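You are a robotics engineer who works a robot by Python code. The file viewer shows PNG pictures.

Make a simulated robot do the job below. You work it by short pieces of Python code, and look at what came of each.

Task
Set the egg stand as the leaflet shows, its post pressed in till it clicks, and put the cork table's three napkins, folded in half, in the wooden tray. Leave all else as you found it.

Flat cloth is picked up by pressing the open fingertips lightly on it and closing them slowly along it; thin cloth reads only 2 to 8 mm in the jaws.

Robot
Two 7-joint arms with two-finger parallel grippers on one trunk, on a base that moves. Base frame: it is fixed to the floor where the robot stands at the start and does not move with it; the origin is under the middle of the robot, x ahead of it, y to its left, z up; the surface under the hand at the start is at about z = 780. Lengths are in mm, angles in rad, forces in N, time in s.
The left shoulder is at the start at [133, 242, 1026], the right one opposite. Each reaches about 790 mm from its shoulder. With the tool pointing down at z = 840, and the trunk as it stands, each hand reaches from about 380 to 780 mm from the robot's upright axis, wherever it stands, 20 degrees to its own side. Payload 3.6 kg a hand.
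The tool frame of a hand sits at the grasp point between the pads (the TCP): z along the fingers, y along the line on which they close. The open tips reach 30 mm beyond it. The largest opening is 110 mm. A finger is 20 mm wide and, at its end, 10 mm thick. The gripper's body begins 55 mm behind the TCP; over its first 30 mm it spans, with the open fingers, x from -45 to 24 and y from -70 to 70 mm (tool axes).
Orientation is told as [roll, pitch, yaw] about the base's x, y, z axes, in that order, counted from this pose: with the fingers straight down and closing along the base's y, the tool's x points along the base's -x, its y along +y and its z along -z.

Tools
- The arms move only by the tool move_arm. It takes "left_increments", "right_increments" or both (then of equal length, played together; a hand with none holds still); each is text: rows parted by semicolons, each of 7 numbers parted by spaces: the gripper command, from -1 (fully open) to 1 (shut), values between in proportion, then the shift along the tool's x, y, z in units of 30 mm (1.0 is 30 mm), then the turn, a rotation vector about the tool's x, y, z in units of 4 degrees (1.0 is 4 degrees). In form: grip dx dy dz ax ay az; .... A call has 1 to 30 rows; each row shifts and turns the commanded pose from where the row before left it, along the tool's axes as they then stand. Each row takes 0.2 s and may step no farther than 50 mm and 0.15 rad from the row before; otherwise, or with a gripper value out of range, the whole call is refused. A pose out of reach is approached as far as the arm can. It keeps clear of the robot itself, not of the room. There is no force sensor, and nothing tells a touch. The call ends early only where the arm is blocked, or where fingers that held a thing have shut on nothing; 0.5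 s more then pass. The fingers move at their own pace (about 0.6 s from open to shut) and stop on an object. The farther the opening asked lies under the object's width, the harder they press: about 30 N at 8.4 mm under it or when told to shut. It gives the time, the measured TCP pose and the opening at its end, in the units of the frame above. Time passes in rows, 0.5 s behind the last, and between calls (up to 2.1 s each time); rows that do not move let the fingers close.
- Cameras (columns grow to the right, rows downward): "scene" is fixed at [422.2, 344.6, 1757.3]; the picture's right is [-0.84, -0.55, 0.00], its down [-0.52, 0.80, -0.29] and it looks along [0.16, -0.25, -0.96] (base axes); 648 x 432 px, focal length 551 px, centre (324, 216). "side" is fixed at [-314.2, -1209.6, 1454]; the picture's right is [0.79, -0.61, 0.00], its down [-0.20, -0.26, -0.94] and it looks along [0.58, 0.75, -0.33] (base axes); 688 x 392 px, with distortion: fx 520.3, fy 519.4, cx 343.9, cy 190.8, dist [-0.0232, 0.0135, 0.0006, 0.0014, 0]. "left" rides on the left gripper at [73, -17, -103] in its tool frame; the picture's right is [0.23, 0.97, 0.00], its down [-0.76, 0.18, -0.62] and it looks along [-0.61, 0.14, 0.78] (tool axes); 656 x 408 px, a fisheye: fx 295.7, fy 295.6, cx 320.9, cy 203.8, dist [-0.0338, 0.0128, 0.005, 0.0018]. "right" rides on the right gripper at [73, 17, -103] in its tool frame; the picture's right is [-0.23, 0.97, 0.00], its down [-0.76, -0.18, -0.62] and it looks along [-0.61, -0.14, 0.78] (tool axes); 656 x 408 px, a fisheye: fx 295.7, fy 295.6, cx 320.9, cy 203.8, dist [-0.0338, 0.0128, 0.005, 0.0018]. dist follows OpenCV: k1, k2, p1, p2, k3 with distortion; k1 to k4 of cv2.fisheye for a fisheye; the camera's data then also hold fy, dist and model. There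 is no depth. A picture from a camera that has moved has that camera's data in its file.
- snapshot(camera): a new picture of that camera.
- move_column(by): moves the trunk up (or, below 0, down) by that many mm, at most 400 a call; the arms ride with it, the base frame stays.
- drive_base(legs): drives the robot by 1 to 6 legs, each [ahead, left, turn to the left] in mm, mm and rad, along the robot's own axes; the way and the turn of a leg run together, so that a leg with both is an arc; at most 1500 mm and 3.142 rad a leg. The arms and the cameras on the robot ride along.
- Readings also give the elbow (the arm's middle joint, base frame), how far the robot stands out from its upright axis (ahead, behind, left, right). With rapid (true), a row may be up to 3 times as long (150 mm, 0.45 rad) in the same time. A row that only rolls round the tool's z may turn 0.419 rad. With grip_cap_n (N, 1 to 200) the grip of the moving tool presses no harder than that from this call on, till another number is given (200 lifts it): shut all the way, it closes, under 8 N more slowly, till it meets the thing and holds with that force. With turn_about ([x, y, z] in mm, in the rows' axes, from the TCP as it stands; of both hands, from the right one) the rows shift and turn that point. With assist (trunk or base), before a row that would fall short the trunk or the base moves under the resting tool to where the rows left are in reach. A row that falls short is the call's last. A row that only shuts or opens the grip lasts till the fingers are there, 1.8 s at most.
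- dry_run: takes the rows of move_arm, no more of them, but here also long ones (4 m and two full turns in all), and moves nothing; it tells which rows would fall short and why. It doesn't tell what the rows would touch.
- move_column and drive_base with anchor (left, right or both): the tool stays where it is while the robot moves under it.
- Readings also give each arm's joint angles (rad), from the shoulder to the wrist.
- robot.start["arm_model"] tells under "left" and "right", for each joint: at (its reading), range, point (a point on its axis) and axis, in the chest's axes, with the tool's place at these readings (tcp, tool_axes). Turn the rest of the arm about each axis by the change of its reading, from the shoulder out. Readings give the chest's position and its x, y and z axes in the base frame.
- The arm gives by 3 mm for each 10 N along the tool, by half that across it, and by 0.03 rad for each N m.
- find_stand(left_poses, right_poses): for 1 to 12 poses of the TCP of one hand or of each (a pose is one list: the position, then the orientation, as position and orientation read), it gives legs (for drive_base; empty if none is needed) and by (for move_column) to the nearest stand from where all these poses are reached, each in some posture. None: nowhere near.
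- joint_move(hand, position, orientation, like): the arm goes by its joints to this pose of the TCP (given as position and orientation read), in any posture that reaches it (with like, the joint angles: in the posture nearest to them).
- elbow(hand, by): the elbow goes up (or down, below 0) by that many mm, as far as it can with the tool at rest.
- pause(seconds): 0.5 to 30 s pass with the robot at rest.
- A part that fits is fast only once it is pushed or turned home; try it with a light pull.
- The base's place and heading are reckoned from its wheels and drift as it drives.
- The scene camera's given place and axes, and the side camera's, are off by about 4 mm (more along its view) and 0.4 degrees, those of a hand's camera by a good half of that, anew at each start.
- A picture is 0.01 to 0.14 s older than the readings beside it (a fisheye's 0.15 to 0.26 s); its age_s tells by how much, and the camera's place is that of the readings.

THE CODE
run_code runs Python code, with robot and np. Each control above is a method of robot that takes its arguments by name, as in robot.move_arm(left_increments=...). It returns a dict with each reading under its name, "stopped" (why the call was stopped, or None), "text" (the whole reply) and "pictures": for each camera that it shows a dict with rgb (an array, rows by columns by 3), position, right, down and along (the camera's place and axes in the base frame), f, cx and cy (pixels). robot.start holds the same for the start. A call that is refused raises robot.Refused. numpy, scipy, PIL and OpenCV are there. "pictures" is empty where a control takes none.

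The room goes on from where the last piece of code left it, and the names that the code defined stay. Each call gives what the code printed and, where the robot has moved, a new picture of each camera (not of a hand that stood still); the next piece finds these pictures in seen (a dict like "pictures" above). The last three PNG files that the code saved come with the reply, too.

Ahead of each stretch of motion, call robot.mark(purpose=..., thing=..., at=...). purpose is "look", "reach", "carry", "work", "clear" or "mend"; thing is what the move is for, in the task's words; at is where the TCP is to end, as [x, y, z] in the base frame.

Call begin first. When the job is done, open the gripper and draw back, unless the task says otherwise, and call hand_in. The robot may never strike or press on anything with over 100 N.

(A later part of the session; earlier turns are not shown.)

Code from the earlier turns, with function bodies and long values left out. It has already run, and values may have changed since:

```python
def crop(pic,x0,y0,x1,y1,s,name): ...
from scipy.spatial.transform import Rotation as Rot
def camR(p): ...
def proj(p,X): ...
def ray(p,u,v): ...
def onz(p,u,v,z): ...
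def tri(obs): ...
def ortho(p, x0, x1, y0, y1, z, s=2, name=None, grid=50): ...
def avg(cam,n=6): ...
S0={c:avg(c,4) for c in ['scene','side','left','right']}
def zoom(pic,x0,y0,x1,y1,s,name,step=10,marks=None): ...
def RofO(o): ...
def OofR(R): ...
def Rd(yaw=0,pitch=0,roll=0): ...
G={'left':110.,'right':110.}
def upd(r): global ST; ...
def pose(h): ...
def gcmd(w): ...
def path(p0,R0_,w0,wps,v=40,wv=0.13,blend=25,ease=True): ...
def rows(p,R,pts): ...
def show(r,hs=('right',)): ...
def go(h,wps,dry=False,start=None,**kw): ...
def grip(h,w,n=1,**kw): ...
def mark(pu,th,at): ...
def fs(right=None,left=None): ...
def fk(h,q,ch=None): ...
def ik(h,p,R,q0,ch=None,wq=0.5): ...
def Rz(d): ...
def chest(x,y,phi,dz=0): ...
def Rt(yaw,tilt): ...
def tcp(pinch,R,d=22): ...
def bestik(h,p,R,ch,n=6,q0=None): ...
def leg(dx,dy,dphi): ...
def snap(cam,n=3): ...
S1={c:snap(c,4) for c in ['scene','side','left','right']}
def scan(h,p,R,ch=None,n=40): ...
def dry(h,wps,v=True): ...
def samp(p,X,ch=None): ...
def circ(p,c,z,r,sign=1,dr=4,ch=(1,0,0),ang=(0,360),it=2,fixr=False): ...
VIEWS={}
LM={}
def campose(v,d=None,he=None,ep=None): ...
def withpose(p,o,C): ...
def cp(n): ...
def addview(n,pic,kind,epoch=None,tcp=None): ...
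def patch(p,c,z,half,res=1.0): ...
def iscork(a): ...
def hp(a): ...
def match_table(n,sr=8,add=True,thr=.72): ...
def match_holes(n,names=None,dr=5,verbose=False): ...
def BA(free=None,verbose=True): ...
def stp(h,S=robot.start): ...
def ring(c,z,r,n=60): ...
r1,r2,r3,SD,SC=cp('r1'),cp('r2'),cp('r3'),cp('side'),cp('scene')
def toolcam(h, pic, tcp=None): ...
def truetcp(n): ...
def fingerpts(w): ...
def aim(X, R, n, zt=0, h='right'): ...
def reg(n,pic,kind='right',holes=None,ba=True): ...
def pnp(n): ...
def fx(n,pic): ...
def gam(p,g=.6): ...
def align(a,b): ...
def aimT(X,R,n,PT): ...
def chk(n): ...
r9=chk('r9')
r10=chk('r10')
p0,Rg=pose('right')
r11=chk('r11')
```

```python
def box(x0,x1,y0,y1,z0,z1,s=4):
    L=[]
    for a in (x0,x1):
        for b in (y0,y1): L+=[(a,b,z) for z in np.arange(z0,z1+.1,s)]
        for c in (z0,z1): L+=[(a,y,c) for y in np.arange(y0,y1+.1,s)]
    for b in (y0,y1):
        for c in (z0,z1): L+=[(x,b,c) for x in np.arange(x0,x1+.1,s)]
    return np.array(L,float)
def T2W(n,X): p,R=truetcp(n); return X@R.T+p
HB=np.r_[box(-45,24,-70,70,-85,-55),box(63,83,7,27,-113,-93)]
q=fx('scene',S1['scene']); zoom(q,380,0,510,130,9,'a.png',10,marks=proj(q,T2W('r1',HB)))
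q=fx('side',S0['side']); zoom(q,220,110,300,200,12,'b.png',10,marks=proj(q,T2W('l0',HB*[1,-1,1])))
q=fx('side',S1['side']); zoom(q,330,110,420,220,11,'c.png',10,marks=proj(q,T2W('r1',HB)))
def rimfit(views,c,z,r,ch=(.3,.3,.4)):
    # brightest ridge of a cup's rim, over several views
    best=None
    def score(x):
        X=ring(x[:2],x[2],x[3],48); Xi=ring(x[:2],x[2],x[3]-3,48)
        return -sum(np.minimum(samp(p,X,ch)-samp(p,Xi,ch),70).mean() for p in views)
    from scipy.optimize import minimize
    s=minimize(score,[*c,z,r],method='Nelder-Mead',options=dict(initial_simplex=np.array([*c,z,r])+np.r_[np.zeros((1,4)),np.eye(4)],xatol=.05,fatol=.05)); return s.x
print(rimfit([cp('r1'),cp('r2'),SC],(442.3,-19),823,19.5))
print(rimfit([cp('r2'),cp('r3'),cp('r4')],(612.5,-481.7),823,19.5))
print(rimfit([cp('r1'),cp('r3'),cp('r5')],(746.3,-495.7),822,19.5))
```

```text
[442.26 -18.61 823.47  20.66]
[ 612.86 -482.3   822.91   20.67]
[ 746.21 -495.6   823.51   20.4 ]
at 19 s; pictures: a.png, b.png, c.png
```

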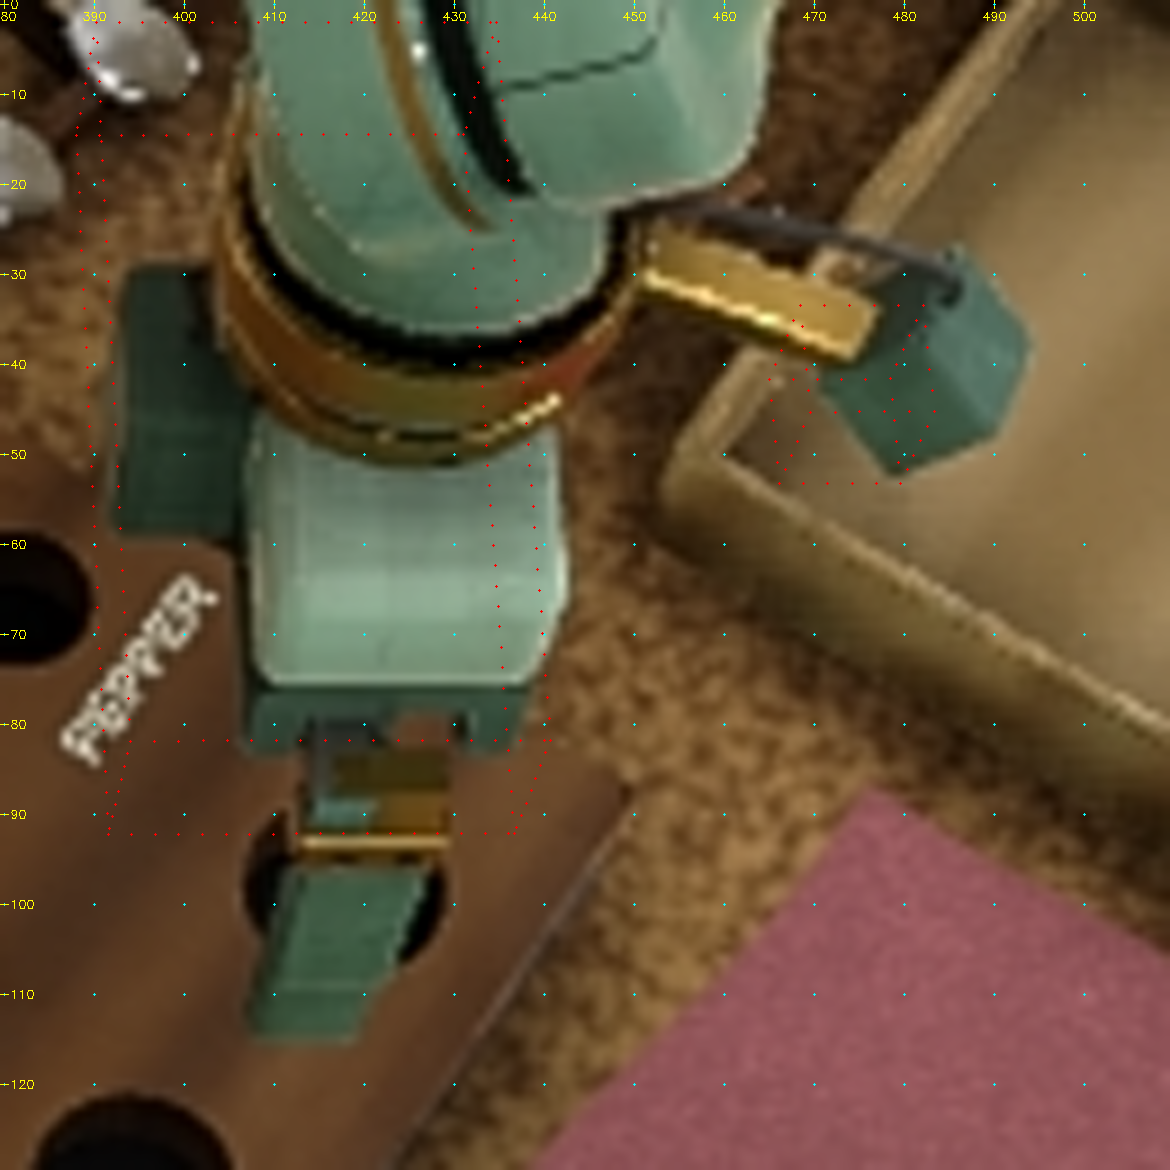

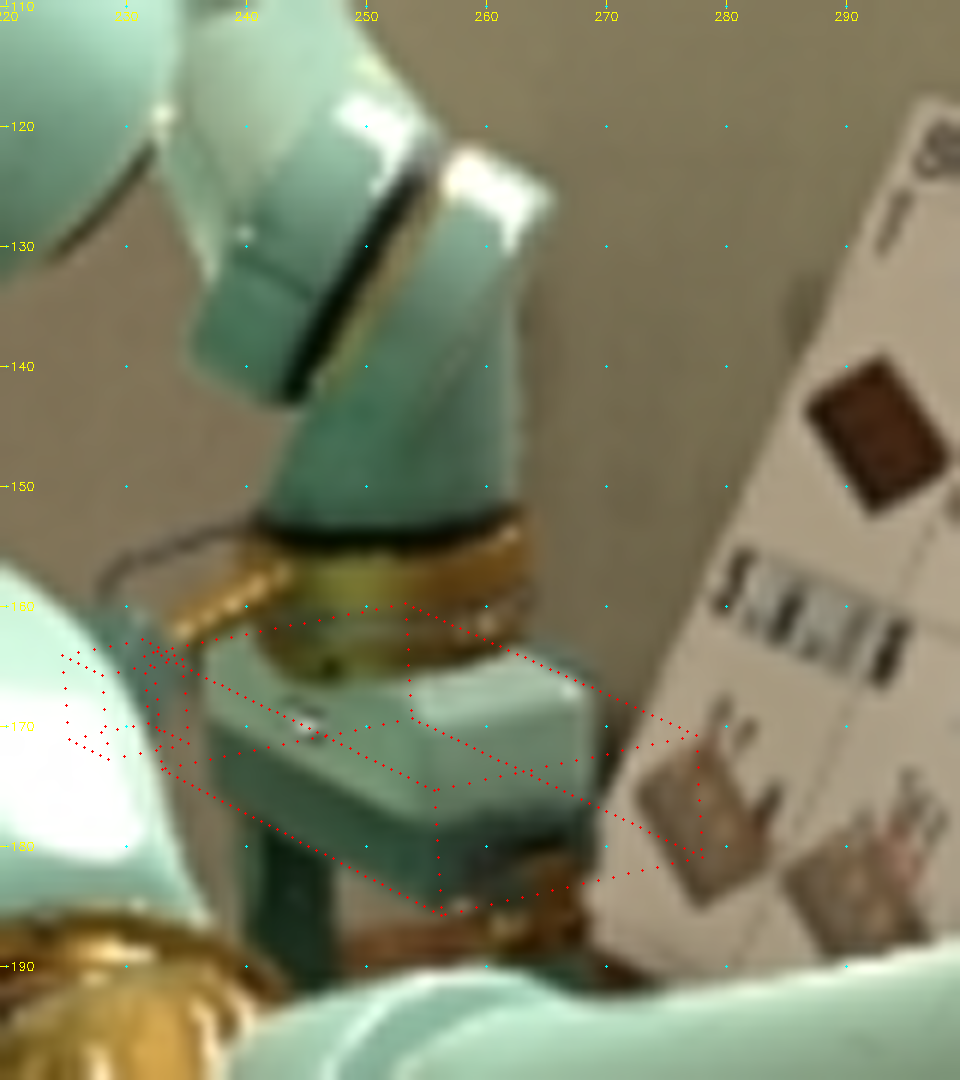

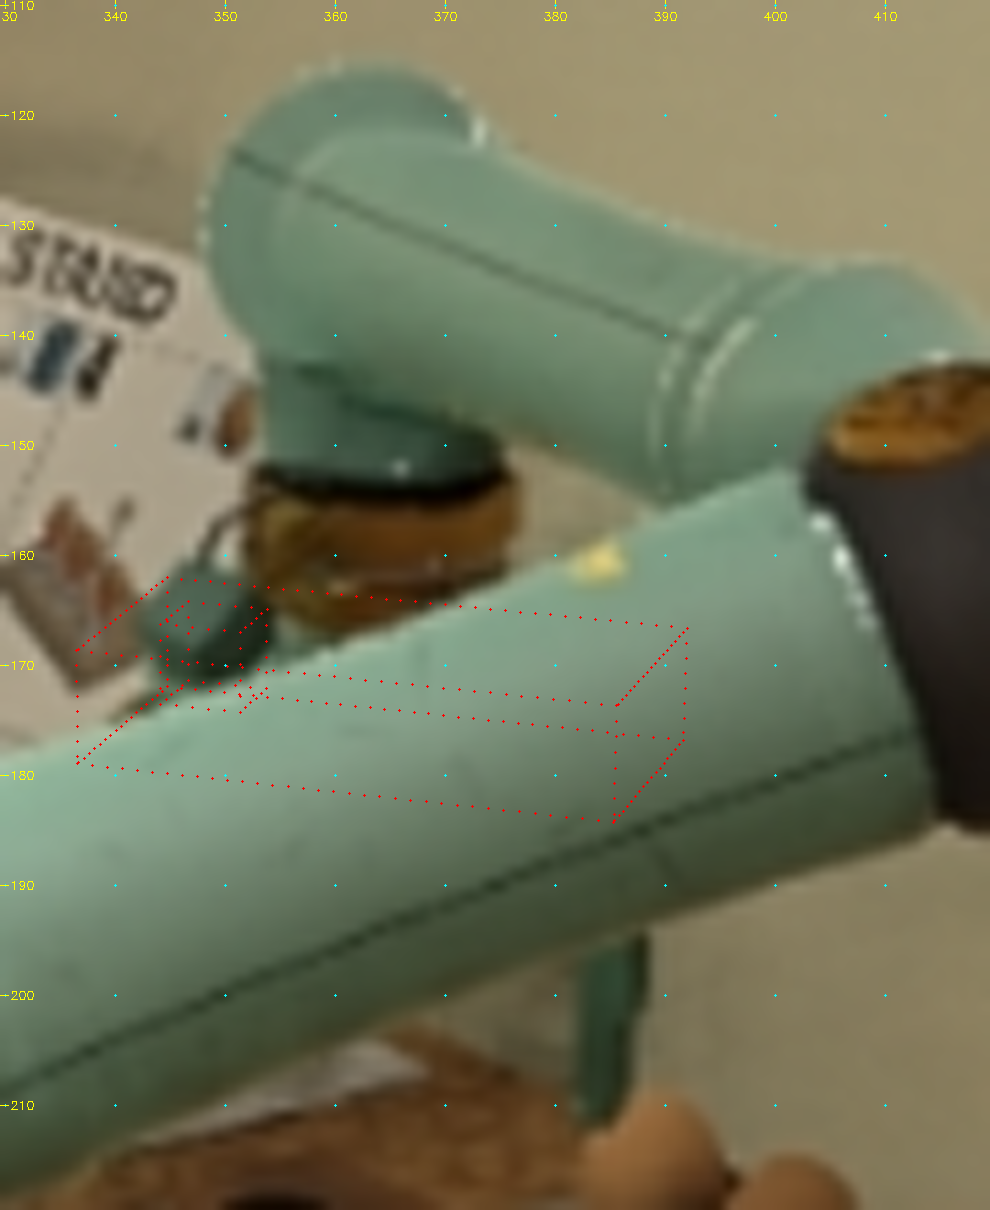

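```python
def solid(x0,x1,y0,y1,z0,z1,s=6):
    g=[np.linspace(a,b,max(2,int((b-a)/s)+2)) for a,b in((x0,x1),(y0,y1),(z0,z1))]; X=np.stack(np.meshgrid(*g,indexing='ij'),-1); m=np.ones(X.shape[:3],bool); m[1:-1,1:-1,1:-1]=False; return X[m]
def sph(c,r,n=120):
    i=np.arange(n)+.5; ph=np.arccos(1-2*i/n); th=np.pi*(1+5**.5)*i; return np.array(c)+r*np.stack([np.cos(th)*np.sin(ph),np.sin(th)*np.sin(ph),np.cos(ph)],1)
def handpts(w,h='right'):
    s=1 if h=='right' else -1
    D={'finger':np.r_[solid(-10,10,w/2,w/2+10,10,30,4),solid(-10,10,-w/2-10,-w/2,10,30,4),solid(-12,12,w/2,w/2+15,-55,10),solid(-12,12,-w/2-15,-w/2,-55,10)],
       'body':np.r_[solid(-25,25,-63,63,-105,-55),solid(-45,-24,-27,27,-102,-55),np.concatenate([ring((0,0),z,33,20) for z in range(-170,-100,10)])],
       'cam':np.r_[sph((79,19*s,-111),21),np.linspace((30,8*s,-130),(75,18*s,-120),8)],'wrist':sph((0,0,-190),52)}
    return D
OBS={'postshaft':('c',617.8,-111,6,813,930),'knob':('c',617.8,-111,15.5,927,944),'stand':('b',517,700,-251,32,770,813.4),'table':('b',213,855,-535,600,740,777.2),
'cup1':('c',442.3,-18.6,22,777,824),'cup2':('c',612.8,-482.2,22,777,824),'cup3':('c',746.2,-495.6,22,777,824),'pepper':('c',628.9,-308.8,16,777,850),'salt':('c',682.5,-485.3,16,777,850),
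'block':('c',607.9,-389.3,42,777,807),'eggR':('c',766,-167,22,777,838),'eggM':('c',767,-107,22,777,838),'eggL':('c',768,-47,22,777,838),'eggtray':('b',735,800,-200,-10,777,797),
'tray':('b',233,553,-505,-310,777,818),'wall':('b',858,1000,-2000,2000,0,2000),'basket':('b',440,850,-1000,-555,770,880),'leaflet':('b',630,860,115,560,777,1060),'rack':('b',700,830,-450,-300,777,800)}
def sdf(o,X):
    if o[0]=='c': d=np.stack([np.hypot(X[:,0]-o[1],X[:,1]-o[2])-o[3],np.maximum(o[4]-X[:,2],X[:,2]-o[5])],1)
    else: d=np.stack([np.maximum(o[1+2*i]-X[:,i],X[:,i]-o[2+2*i]) for i in range(3)],1)
    return np.linalg.norm(np.maximum(d,0),axis=1)+np.minimum(d.max(1),0)
def clear(pts,h='right',held=None,skip=(),lim=14,show_=True):
    res={}
    P2=[]
    for i,(p,R,w) in enumerate(pts):
        if i: P2.append(((p+pts[i-1][0])/2,Rot.from_matrix([R,pts[i-1][1]]).mean().as_matrix(),w))
        P2.append((p,R,w))
    for i,(p,R,w) in enumerate(P2):
        D=handpts(w if held is None else held[0],h)
        if held is not None: D['held']=held[1]
        for part,X in D.items():
            W=X@R.T+p
            for k,o in OBS.items():
                if k in skip: continue
                d=sdf(o,W).min()
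                if d<res.get((part,k),(lim,0))[0]: res[(part,k)]=(round(float(d),1),i/2)
    if show_: print('clear:',res)
    return res
def plan(h,wps,held=None,skip=(),**kw):
    p,R=pose(h); pts=path(p,R,G[h],wps,**kw); clear(pts,h,held,skip); r=go(h,wps,dry=True,**kw); return 'every row is in reach' in r
RC=Rt(5,18)
p0,Rg=pose('right')
cup1=np.array([442.3,-18.6,823.3])
def cupgrasp(c,R): return np.array([c[0],c[1],813.5])-R[:,2]*18   # pad point 18 mm past the TCP sits 10 mm under the rim
pg=cupgrasp(cup1,RC); print(pg)
wps=[dict(p=p0+[-42,-15,8],w=70),dict(p=pg+[25,-15,75],R=RC,w=72),dict(p=pg+[0,0,40],v=25)]
if plan('right',wps):
    mark('reach','egg cup',pg+[0,0,40]); r=go('right',wps)
    r12=reg('r12',snap('right',3))
    zoom(r12,200,40,440,240,6,'a.png',10,marks=proj(r12,np.r_[ring(cup1,823.3,21.8),ring(cup1,777.2,20)]))
```

```text
[436.76 -19.08 830.62]
clear: {}
9 every row is in reach
t 21.0 right [436.7, -18.0, 869.2] [  0.  -18.1   5.1] w 71.3 q [2.086, 0.607, -1.663, 2.354, 2.133, -2.049, 2.915] elb [551.1, -253.9, 1075.0]
r12 (19, 0) ['cupL', 'cupM', 'cupR'] [ 1.17 -3.18 -0.02 -8.71 -3.55 -0.71] med px 0.07
at 21 s; pictures: scene, right, side, a.png
```

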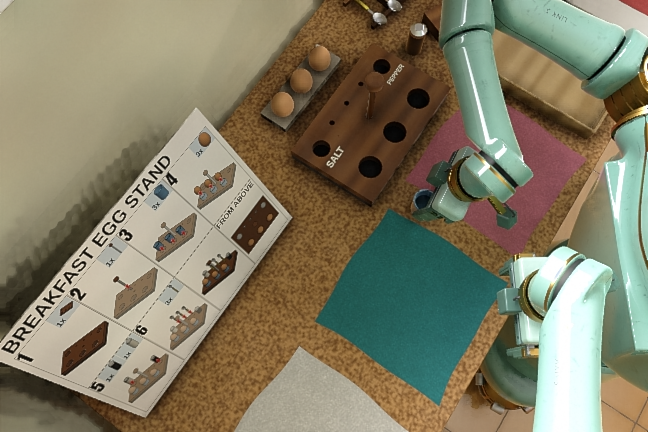

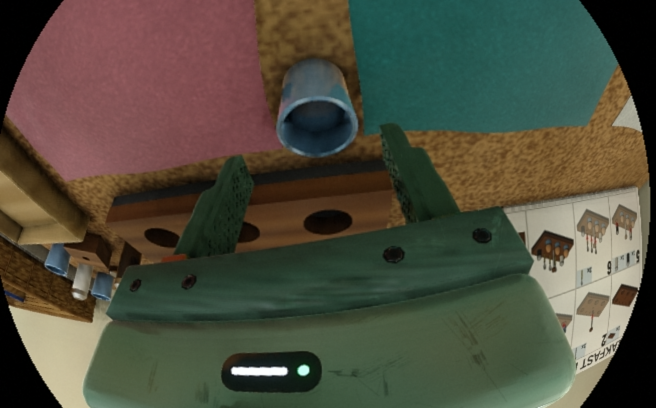

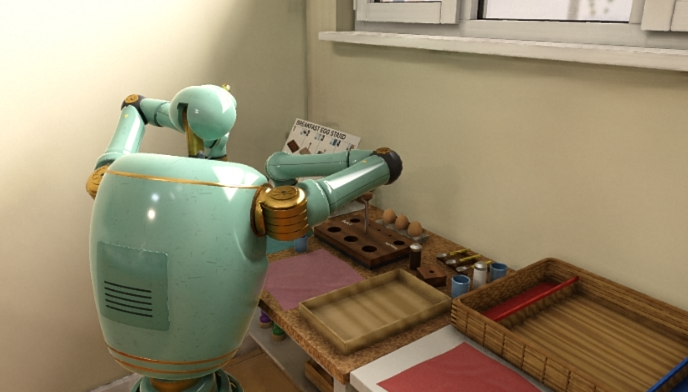

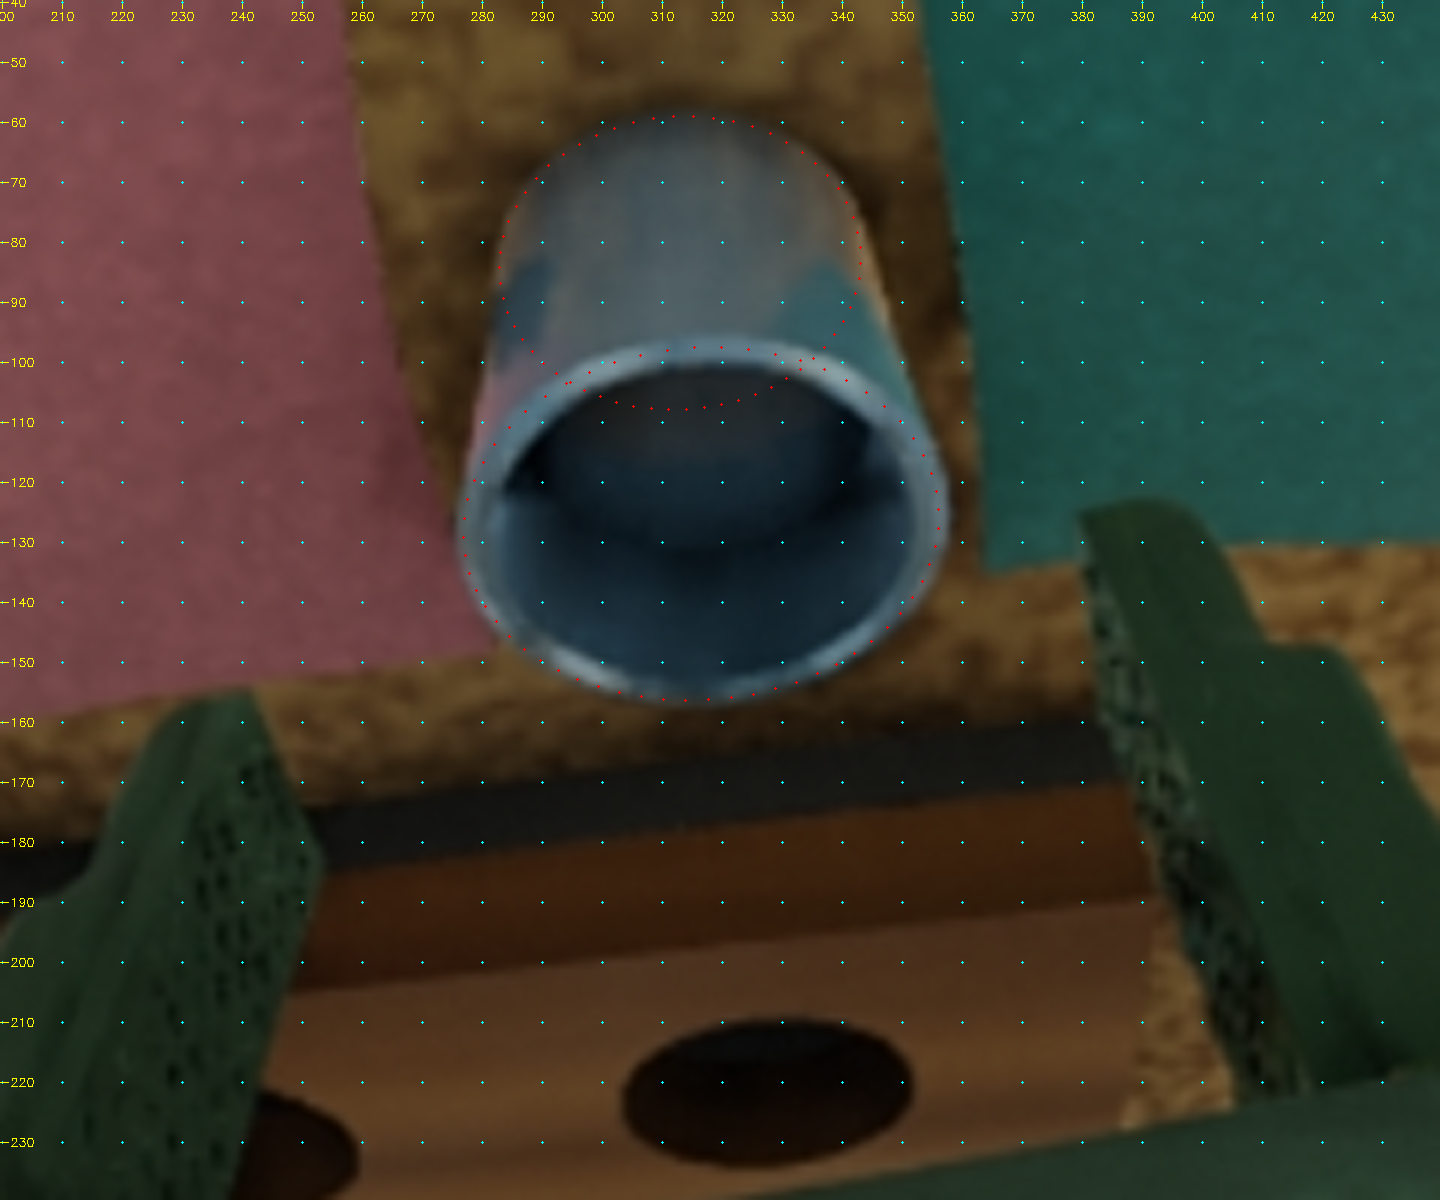

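```python
p,R=aim((442.3,-18.6,816.5),RC,'r12',18); print(p)
mark('reach','egg cup',p)
r=go('right',[dict(p=p,R=R,w=62)],v=20)
grip('right',0,grip_cap_n=20)
r13=reg('r13',snap('right',3),holes=['cupL','cupM','cupR'])
from scipy.optimize import minimize
def cupfit(p,c0,z0,fixz=True):
    # inner edge of the rim (dark inside, bright rim); returns centre
    def score(x):
        z=z0 if fixz else x[3]
        return -np.minimum(samp(p,ring(x[:2],z,x[2]+1.0,72),(0,.4,.6))-samp(p,ring(x[:2],z,x[2]-1.0,72),(0,.4,.6)),40).mean()
    x0=np.array([*c0[:2],19.3]+([] if fixz else [z0])); n=len(x0)
    s=minimize(score,x0,method='Nelder-Mead',options=dict(initial_simplex=x0+np.r_[np.zeros((1,n)),np.eye(n)*.7],xatol=.03,fatol=.03)); return s.x
print(cupfit(r12,cup1,823.3)); c=cupfit(r13,cup1,823.3); print(c)
zoom(r13,200,40,440,240,6,'a.png',10,marks=proj(r13,np.r_[ring(c,823.3,c[2]),ring(c,777.2,20.4)]))
```

```text
[435.5  -14.81 833.64]
t 22.2 right [434.8, -15.4, 833.8] [  0.4 -17.7   5. ] w 61.6 q [1.99, 0.597, -1.707, 2.353, 1.995, -2.021, 2.922] elb [553.0, -248.9, 1048.1]
t 24.0 right [435.6, -15.2, 834.3] [  0.5 -17.9   5. ] w 43.5 q [1.991, 0.599, -1.707, 2.354, 1.993, -2.021, 2.922] elb [553.0, -248.9, 1048.1]
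r13 (5, 0) ['cupR'] [ 0.37 -1.96 -2.94 -4.81 -8.26  3.72] med px 0.20
[442.17 -17.83  19.03]
[442.59 -17.54  19.09]
at 24 s; pictures: scene, right, side, a.png
```

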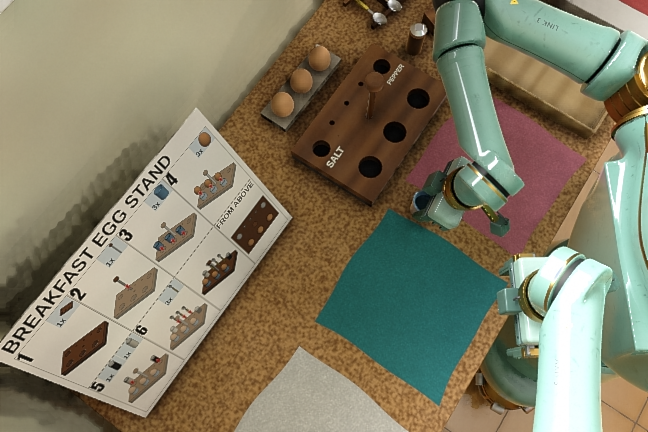

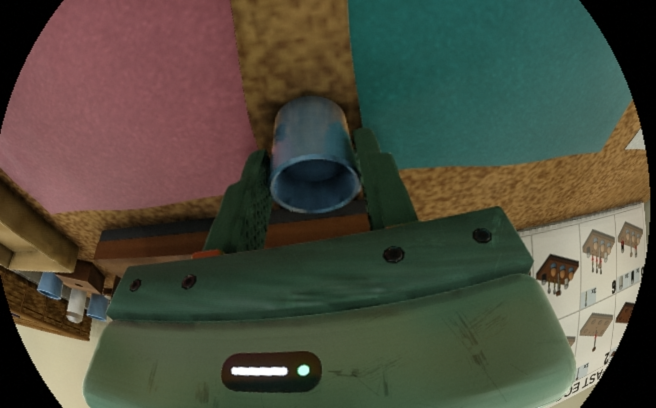

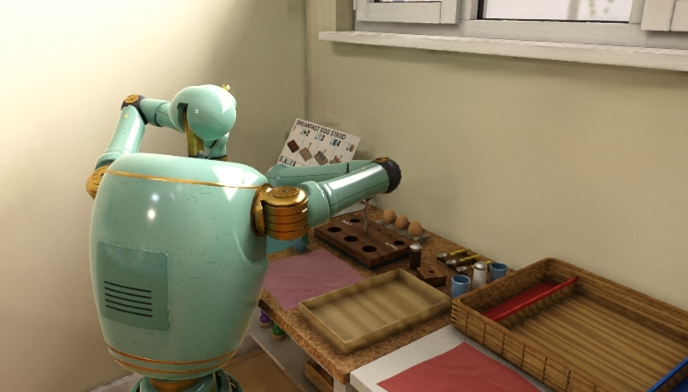

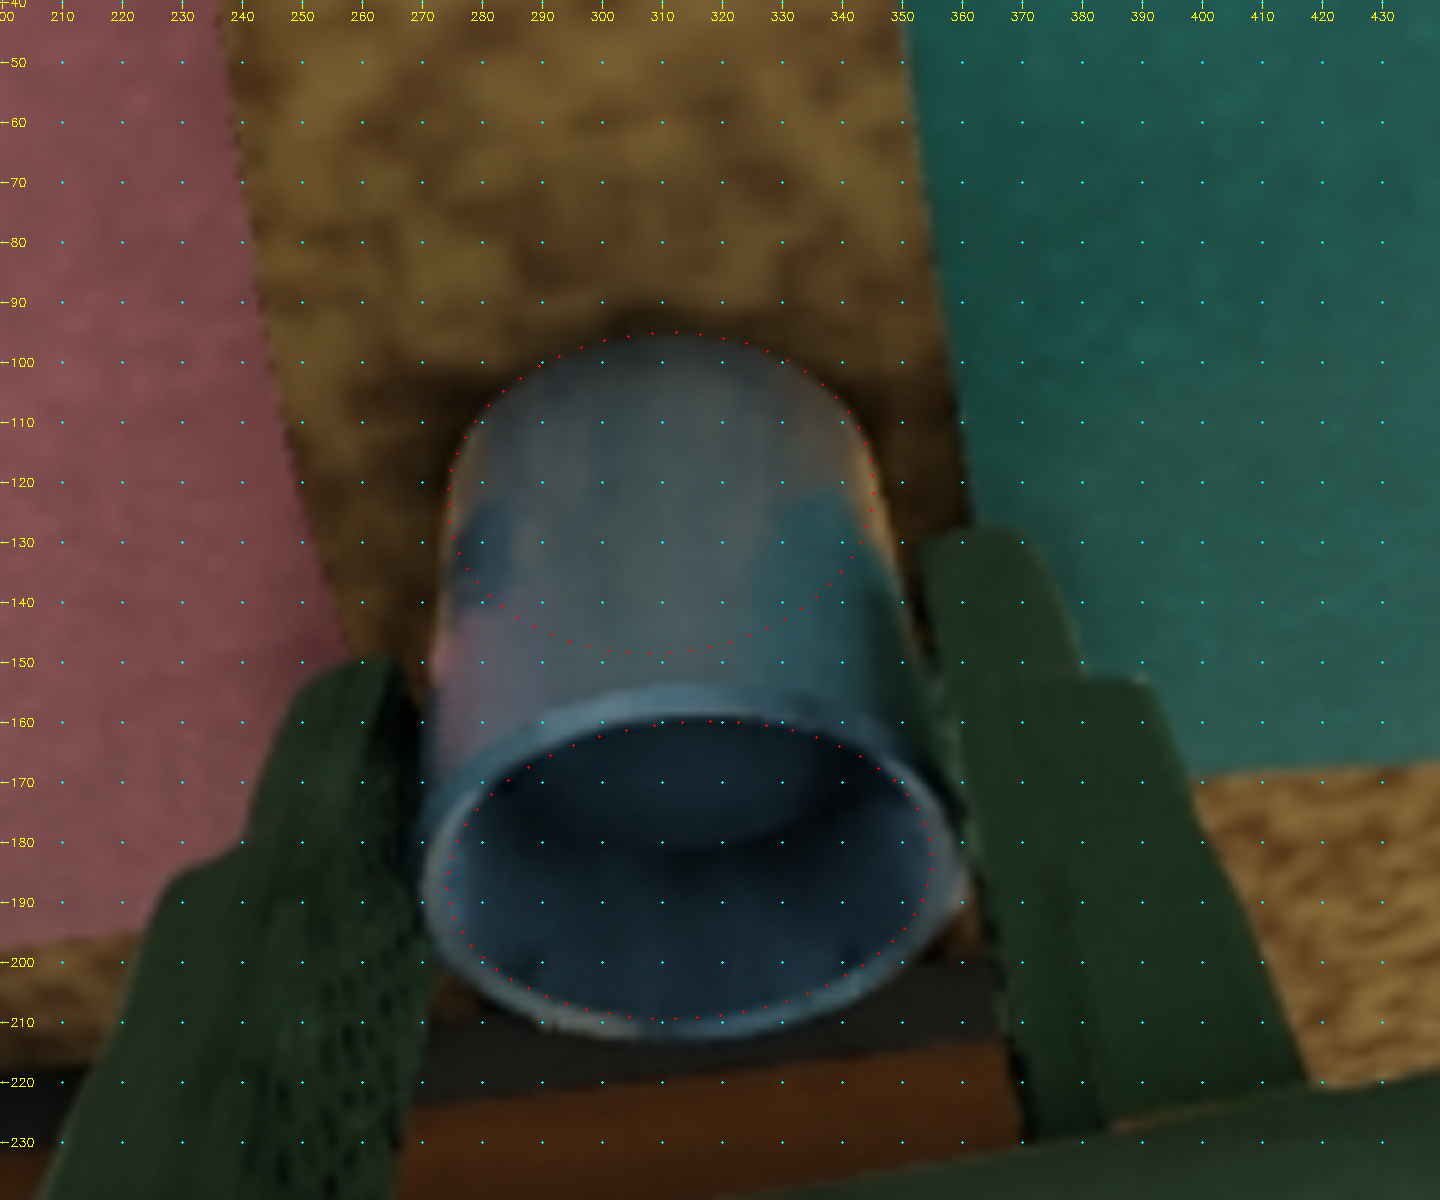

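```python
def iscork(a):
    r,g,b=a[...,0]+1,a[...,1],a[...,2]
    return np.mean((g/r>.55)&(g/r<.86)&(b/r<.58)&(r>25))>.96
match_table('r13',sr=4,thr=.6,add=False); pnp('r13'); print(len(VIEWS['r13']['obs']),VIEWS['r13']['d'])
r13=cp('r13'); c=cupfit(r13,cup1,823.3); print(c)
pt,Rr=truetcp('r13'); BOT_T=Rr.T@(np.array([c[0],c[1],777.2])-pt); UP_T=Rr.T@[0,0,1.]; print(BOT_T)
def carryto(X,n,Rtrue):
    return aimT(X,Rtrue,n,BOT_T)
def cuppts(b,up,r0=20.4,r1=22.2,hh=46):
    A=align(np.array([0,0,1.]),up); return np.concatenate([ring((0,0),z,r0+(r1-r0)*z/hh,24) for z in np.linspace(0,hh,5)])@A.T+b
OBS.pop('cup1')
H_=LM['cupL'][0]
p,R=aimT((H_[0],H_[1],819),Rr,'r12',BOT_T); p0,Rg=pose('right'); print(p)
wps=[dict(p=p0+[0,0,25],v=22),dict(p=p0+[30,-2,54],v=30),dict(p=p+[-12,0,12],R=R,v=30),dict(p=p,v=12)]
if plan('right',wps,held=(43.5,cuppts(BOT_T,UP_T))):
    mark('carry','egg cup',p); r=go('right',wps)
    S=snap('right',3); r14=reg('r14',S,holes=['cupM','cupR','salt','spL'])
    pt,Rr=truetcp('r14'); b=pt+Rr@BOT_T; print(b,H_,Rr@UP_T*100)
    zoom(gam(r14),230,60,400,230,8,'a.png',10,marks=proj(r14,np.r_[ring(b,b[2],20.4),ring(b,b[2]+46.1,19.05),ring(H_,813.4,22)]))
    q=fx('scene',snap('scene',3)); zoom(gam(q),340,130,420,200,14,'b.png',10,marks=proj(q,np.r_[ring(b,b[2],20.4),ring(b,b[2]+46.1,19.05)]))
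```

```text
9 [ 0.1  -1.94 -1.97 -4.94 -0.23  0.38]
[443.39 -17.63  19.19]
[ 9.66 -1.38 54.81]
[552.52 -20.89 874.15]
clear: {('held', 'table'): (10.5, 0.0), ('held', 'stand'): (5.4, 7.0)}
8 every row is in reach
t 26.0 right [552.9, -21.5, 874.8] [  0.7 -17.5   4.9] w 43.5 q [1.969, 0.801, -1.555, 2.086, 2.026, -2.032, 2.442] elb [552.0, -313.0, 1044.0]
r14 (65, 4) ['cupM', 'cupR', 'salt', 'spL'] [-1.05 -0.77 -1.08 -3.22  2.69  0.58] med px 0.06
[558.98 -22.54 818.51] [561.37 -24.56 813.41] [ 1.01 -0.4  99.99]
at 26 s; pictures: scene, right, side, a.png, b.png
```

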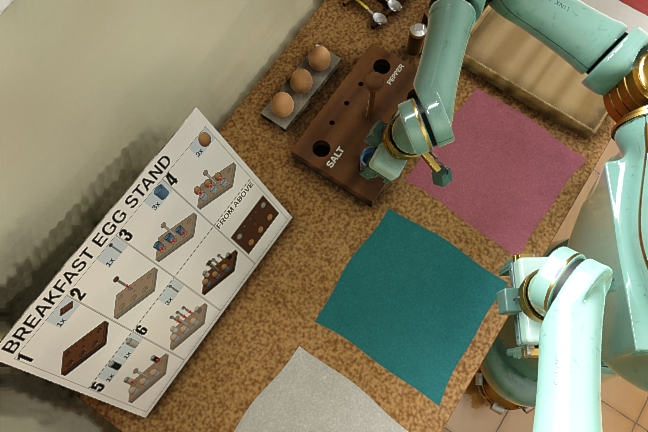

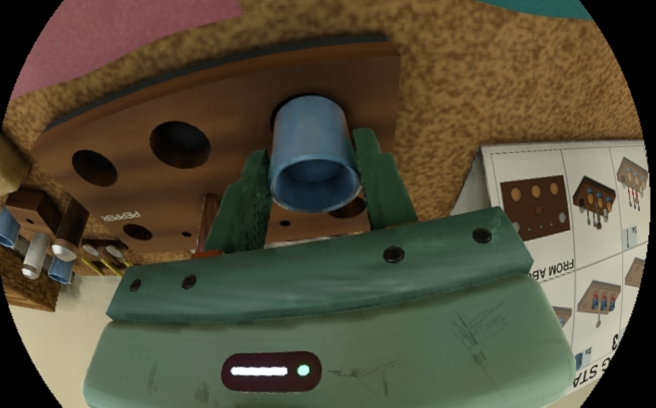

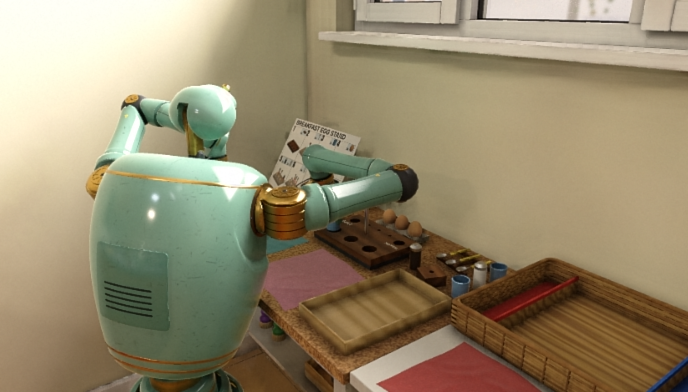

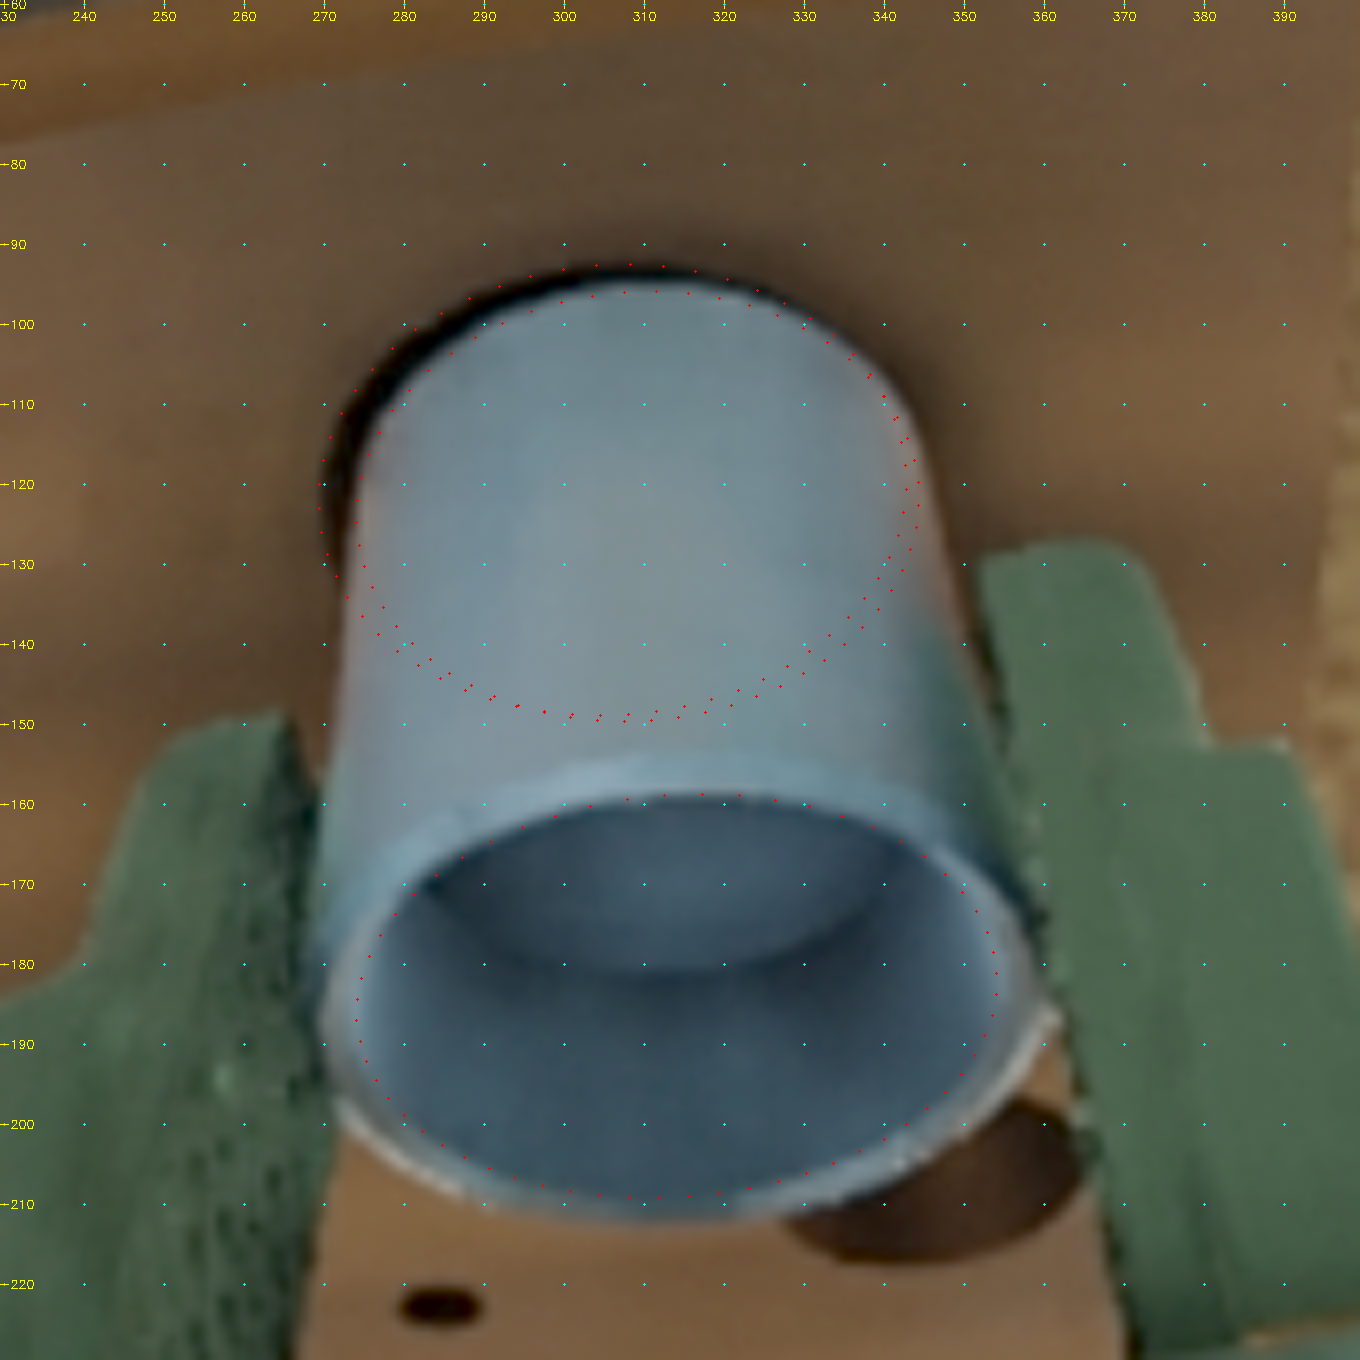

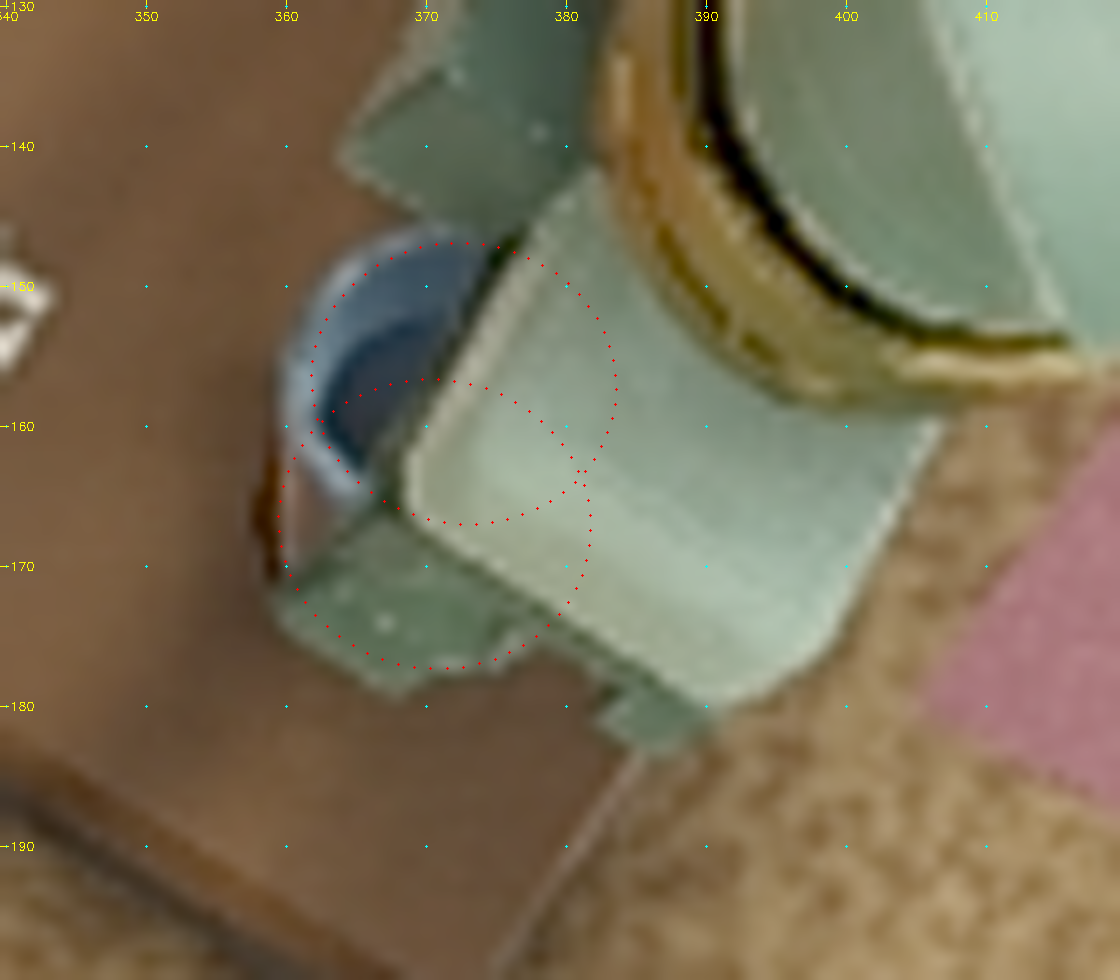

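```python
def relto(n,PT,X,UP=None,h='right'):
    # told target that brings tool point PT to map point X (and UP to vertical), from the registered view n
    pt,Rr=truetcp(n); Rn=Rr if UP is None else align(Rr@UP,np.array([0,0,1.]))@Rr
    return aimT(X,Rn,n,PT)
def seat(n,H_,z0,z1,th):
    p1,R=relto(n,BOT_T,(H_[0],H_[1],z0),UP_T); p2,_=relto(n,BOT_T,(H_[0],H_[1],z1),UP_T)
    mark('carry',th,p2); print('target',p2)
    return go('right',[dict(p=p1,R=R,n=1.3),dict(p=p2)],v=7)
r=seat('r14',H_,817,790.8,'egg cup')
r15=reg('r15',snap('right',3),holes=['cupM','cupR','salt'])
pt,Rr=truetcp('r15'); b=pt+Rr@BOT_T; print(b,H_,Rr@UP_T*100)
zoom(gam(r15),230,60,400,230,8,'a.png',10,marks=proj(r15,np.r_[ring(b,b[2]+46.1,19.05),ring(H_,813.4,22)]))
```

```text
target [554.73 -23.3  847.01]
t 27.6 right [554.9, -23.2, 849.7] [  0.5 -18.3   4.9] w 43.5 q [1.908, 0.806, -1.571, 2.094, 1.929, -2.0, 2.435] elb [552.1, -313.9, 1029.1]
r15 (42, 2) ['cupM', 'cupR', 'salt'] [-0.74 -0.63 -1.64 -2.31  4.85  0.48] med px 0.05
[561.96 -24.15 792.95] [561.37 -24.56 813.41] [ -0.19  -0.32 100.  ]
at 28 s; pictures: scene, right, side, a.png
```

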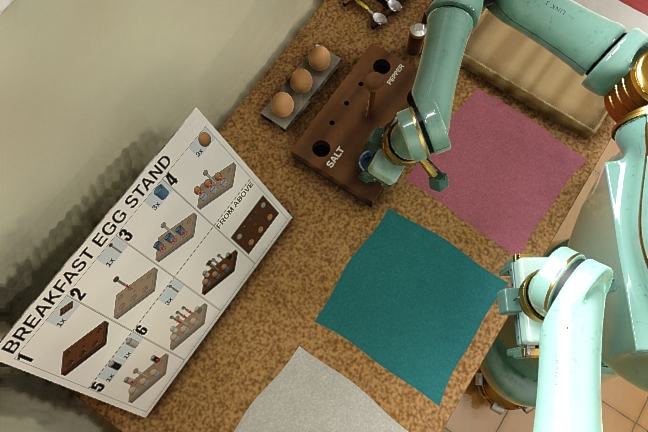

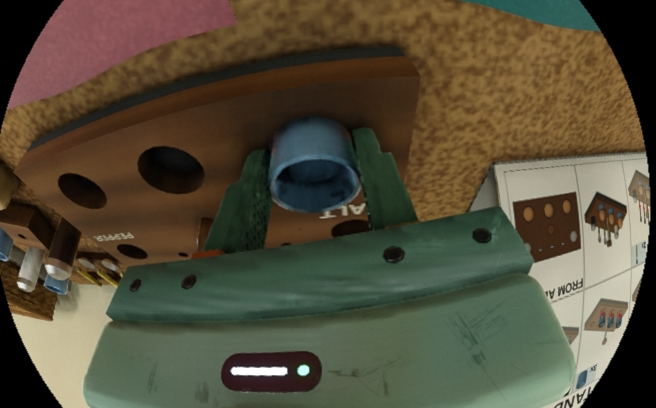

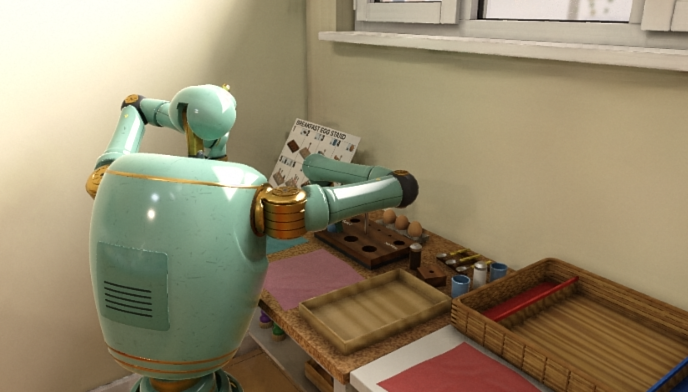

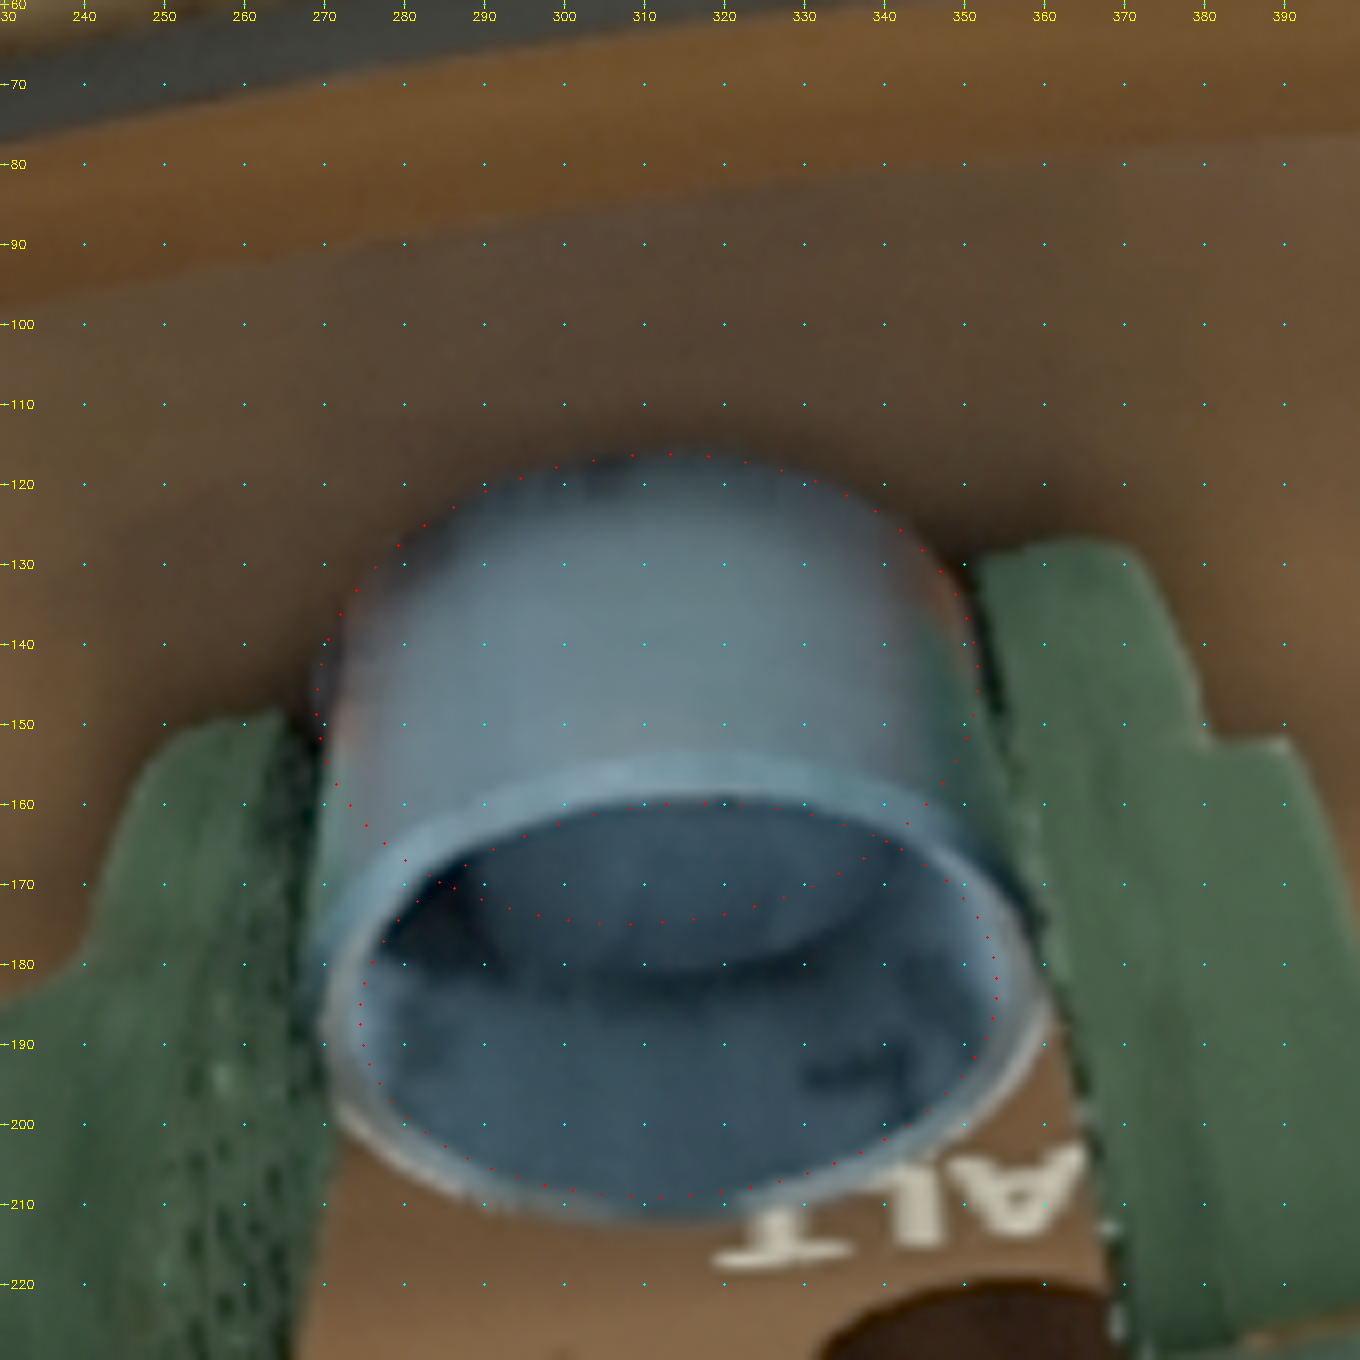

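```python
zoom(cp('r3'),0,0,240,260,5,'a.png',20)
zoom(cp('r0'),0,100,200,340,5,'b.png',20)
zoom(SD,440,240,688,392,5,'c.png',20)
```

```text
at 28 s; pictures: a.png, b.png, c.png
```

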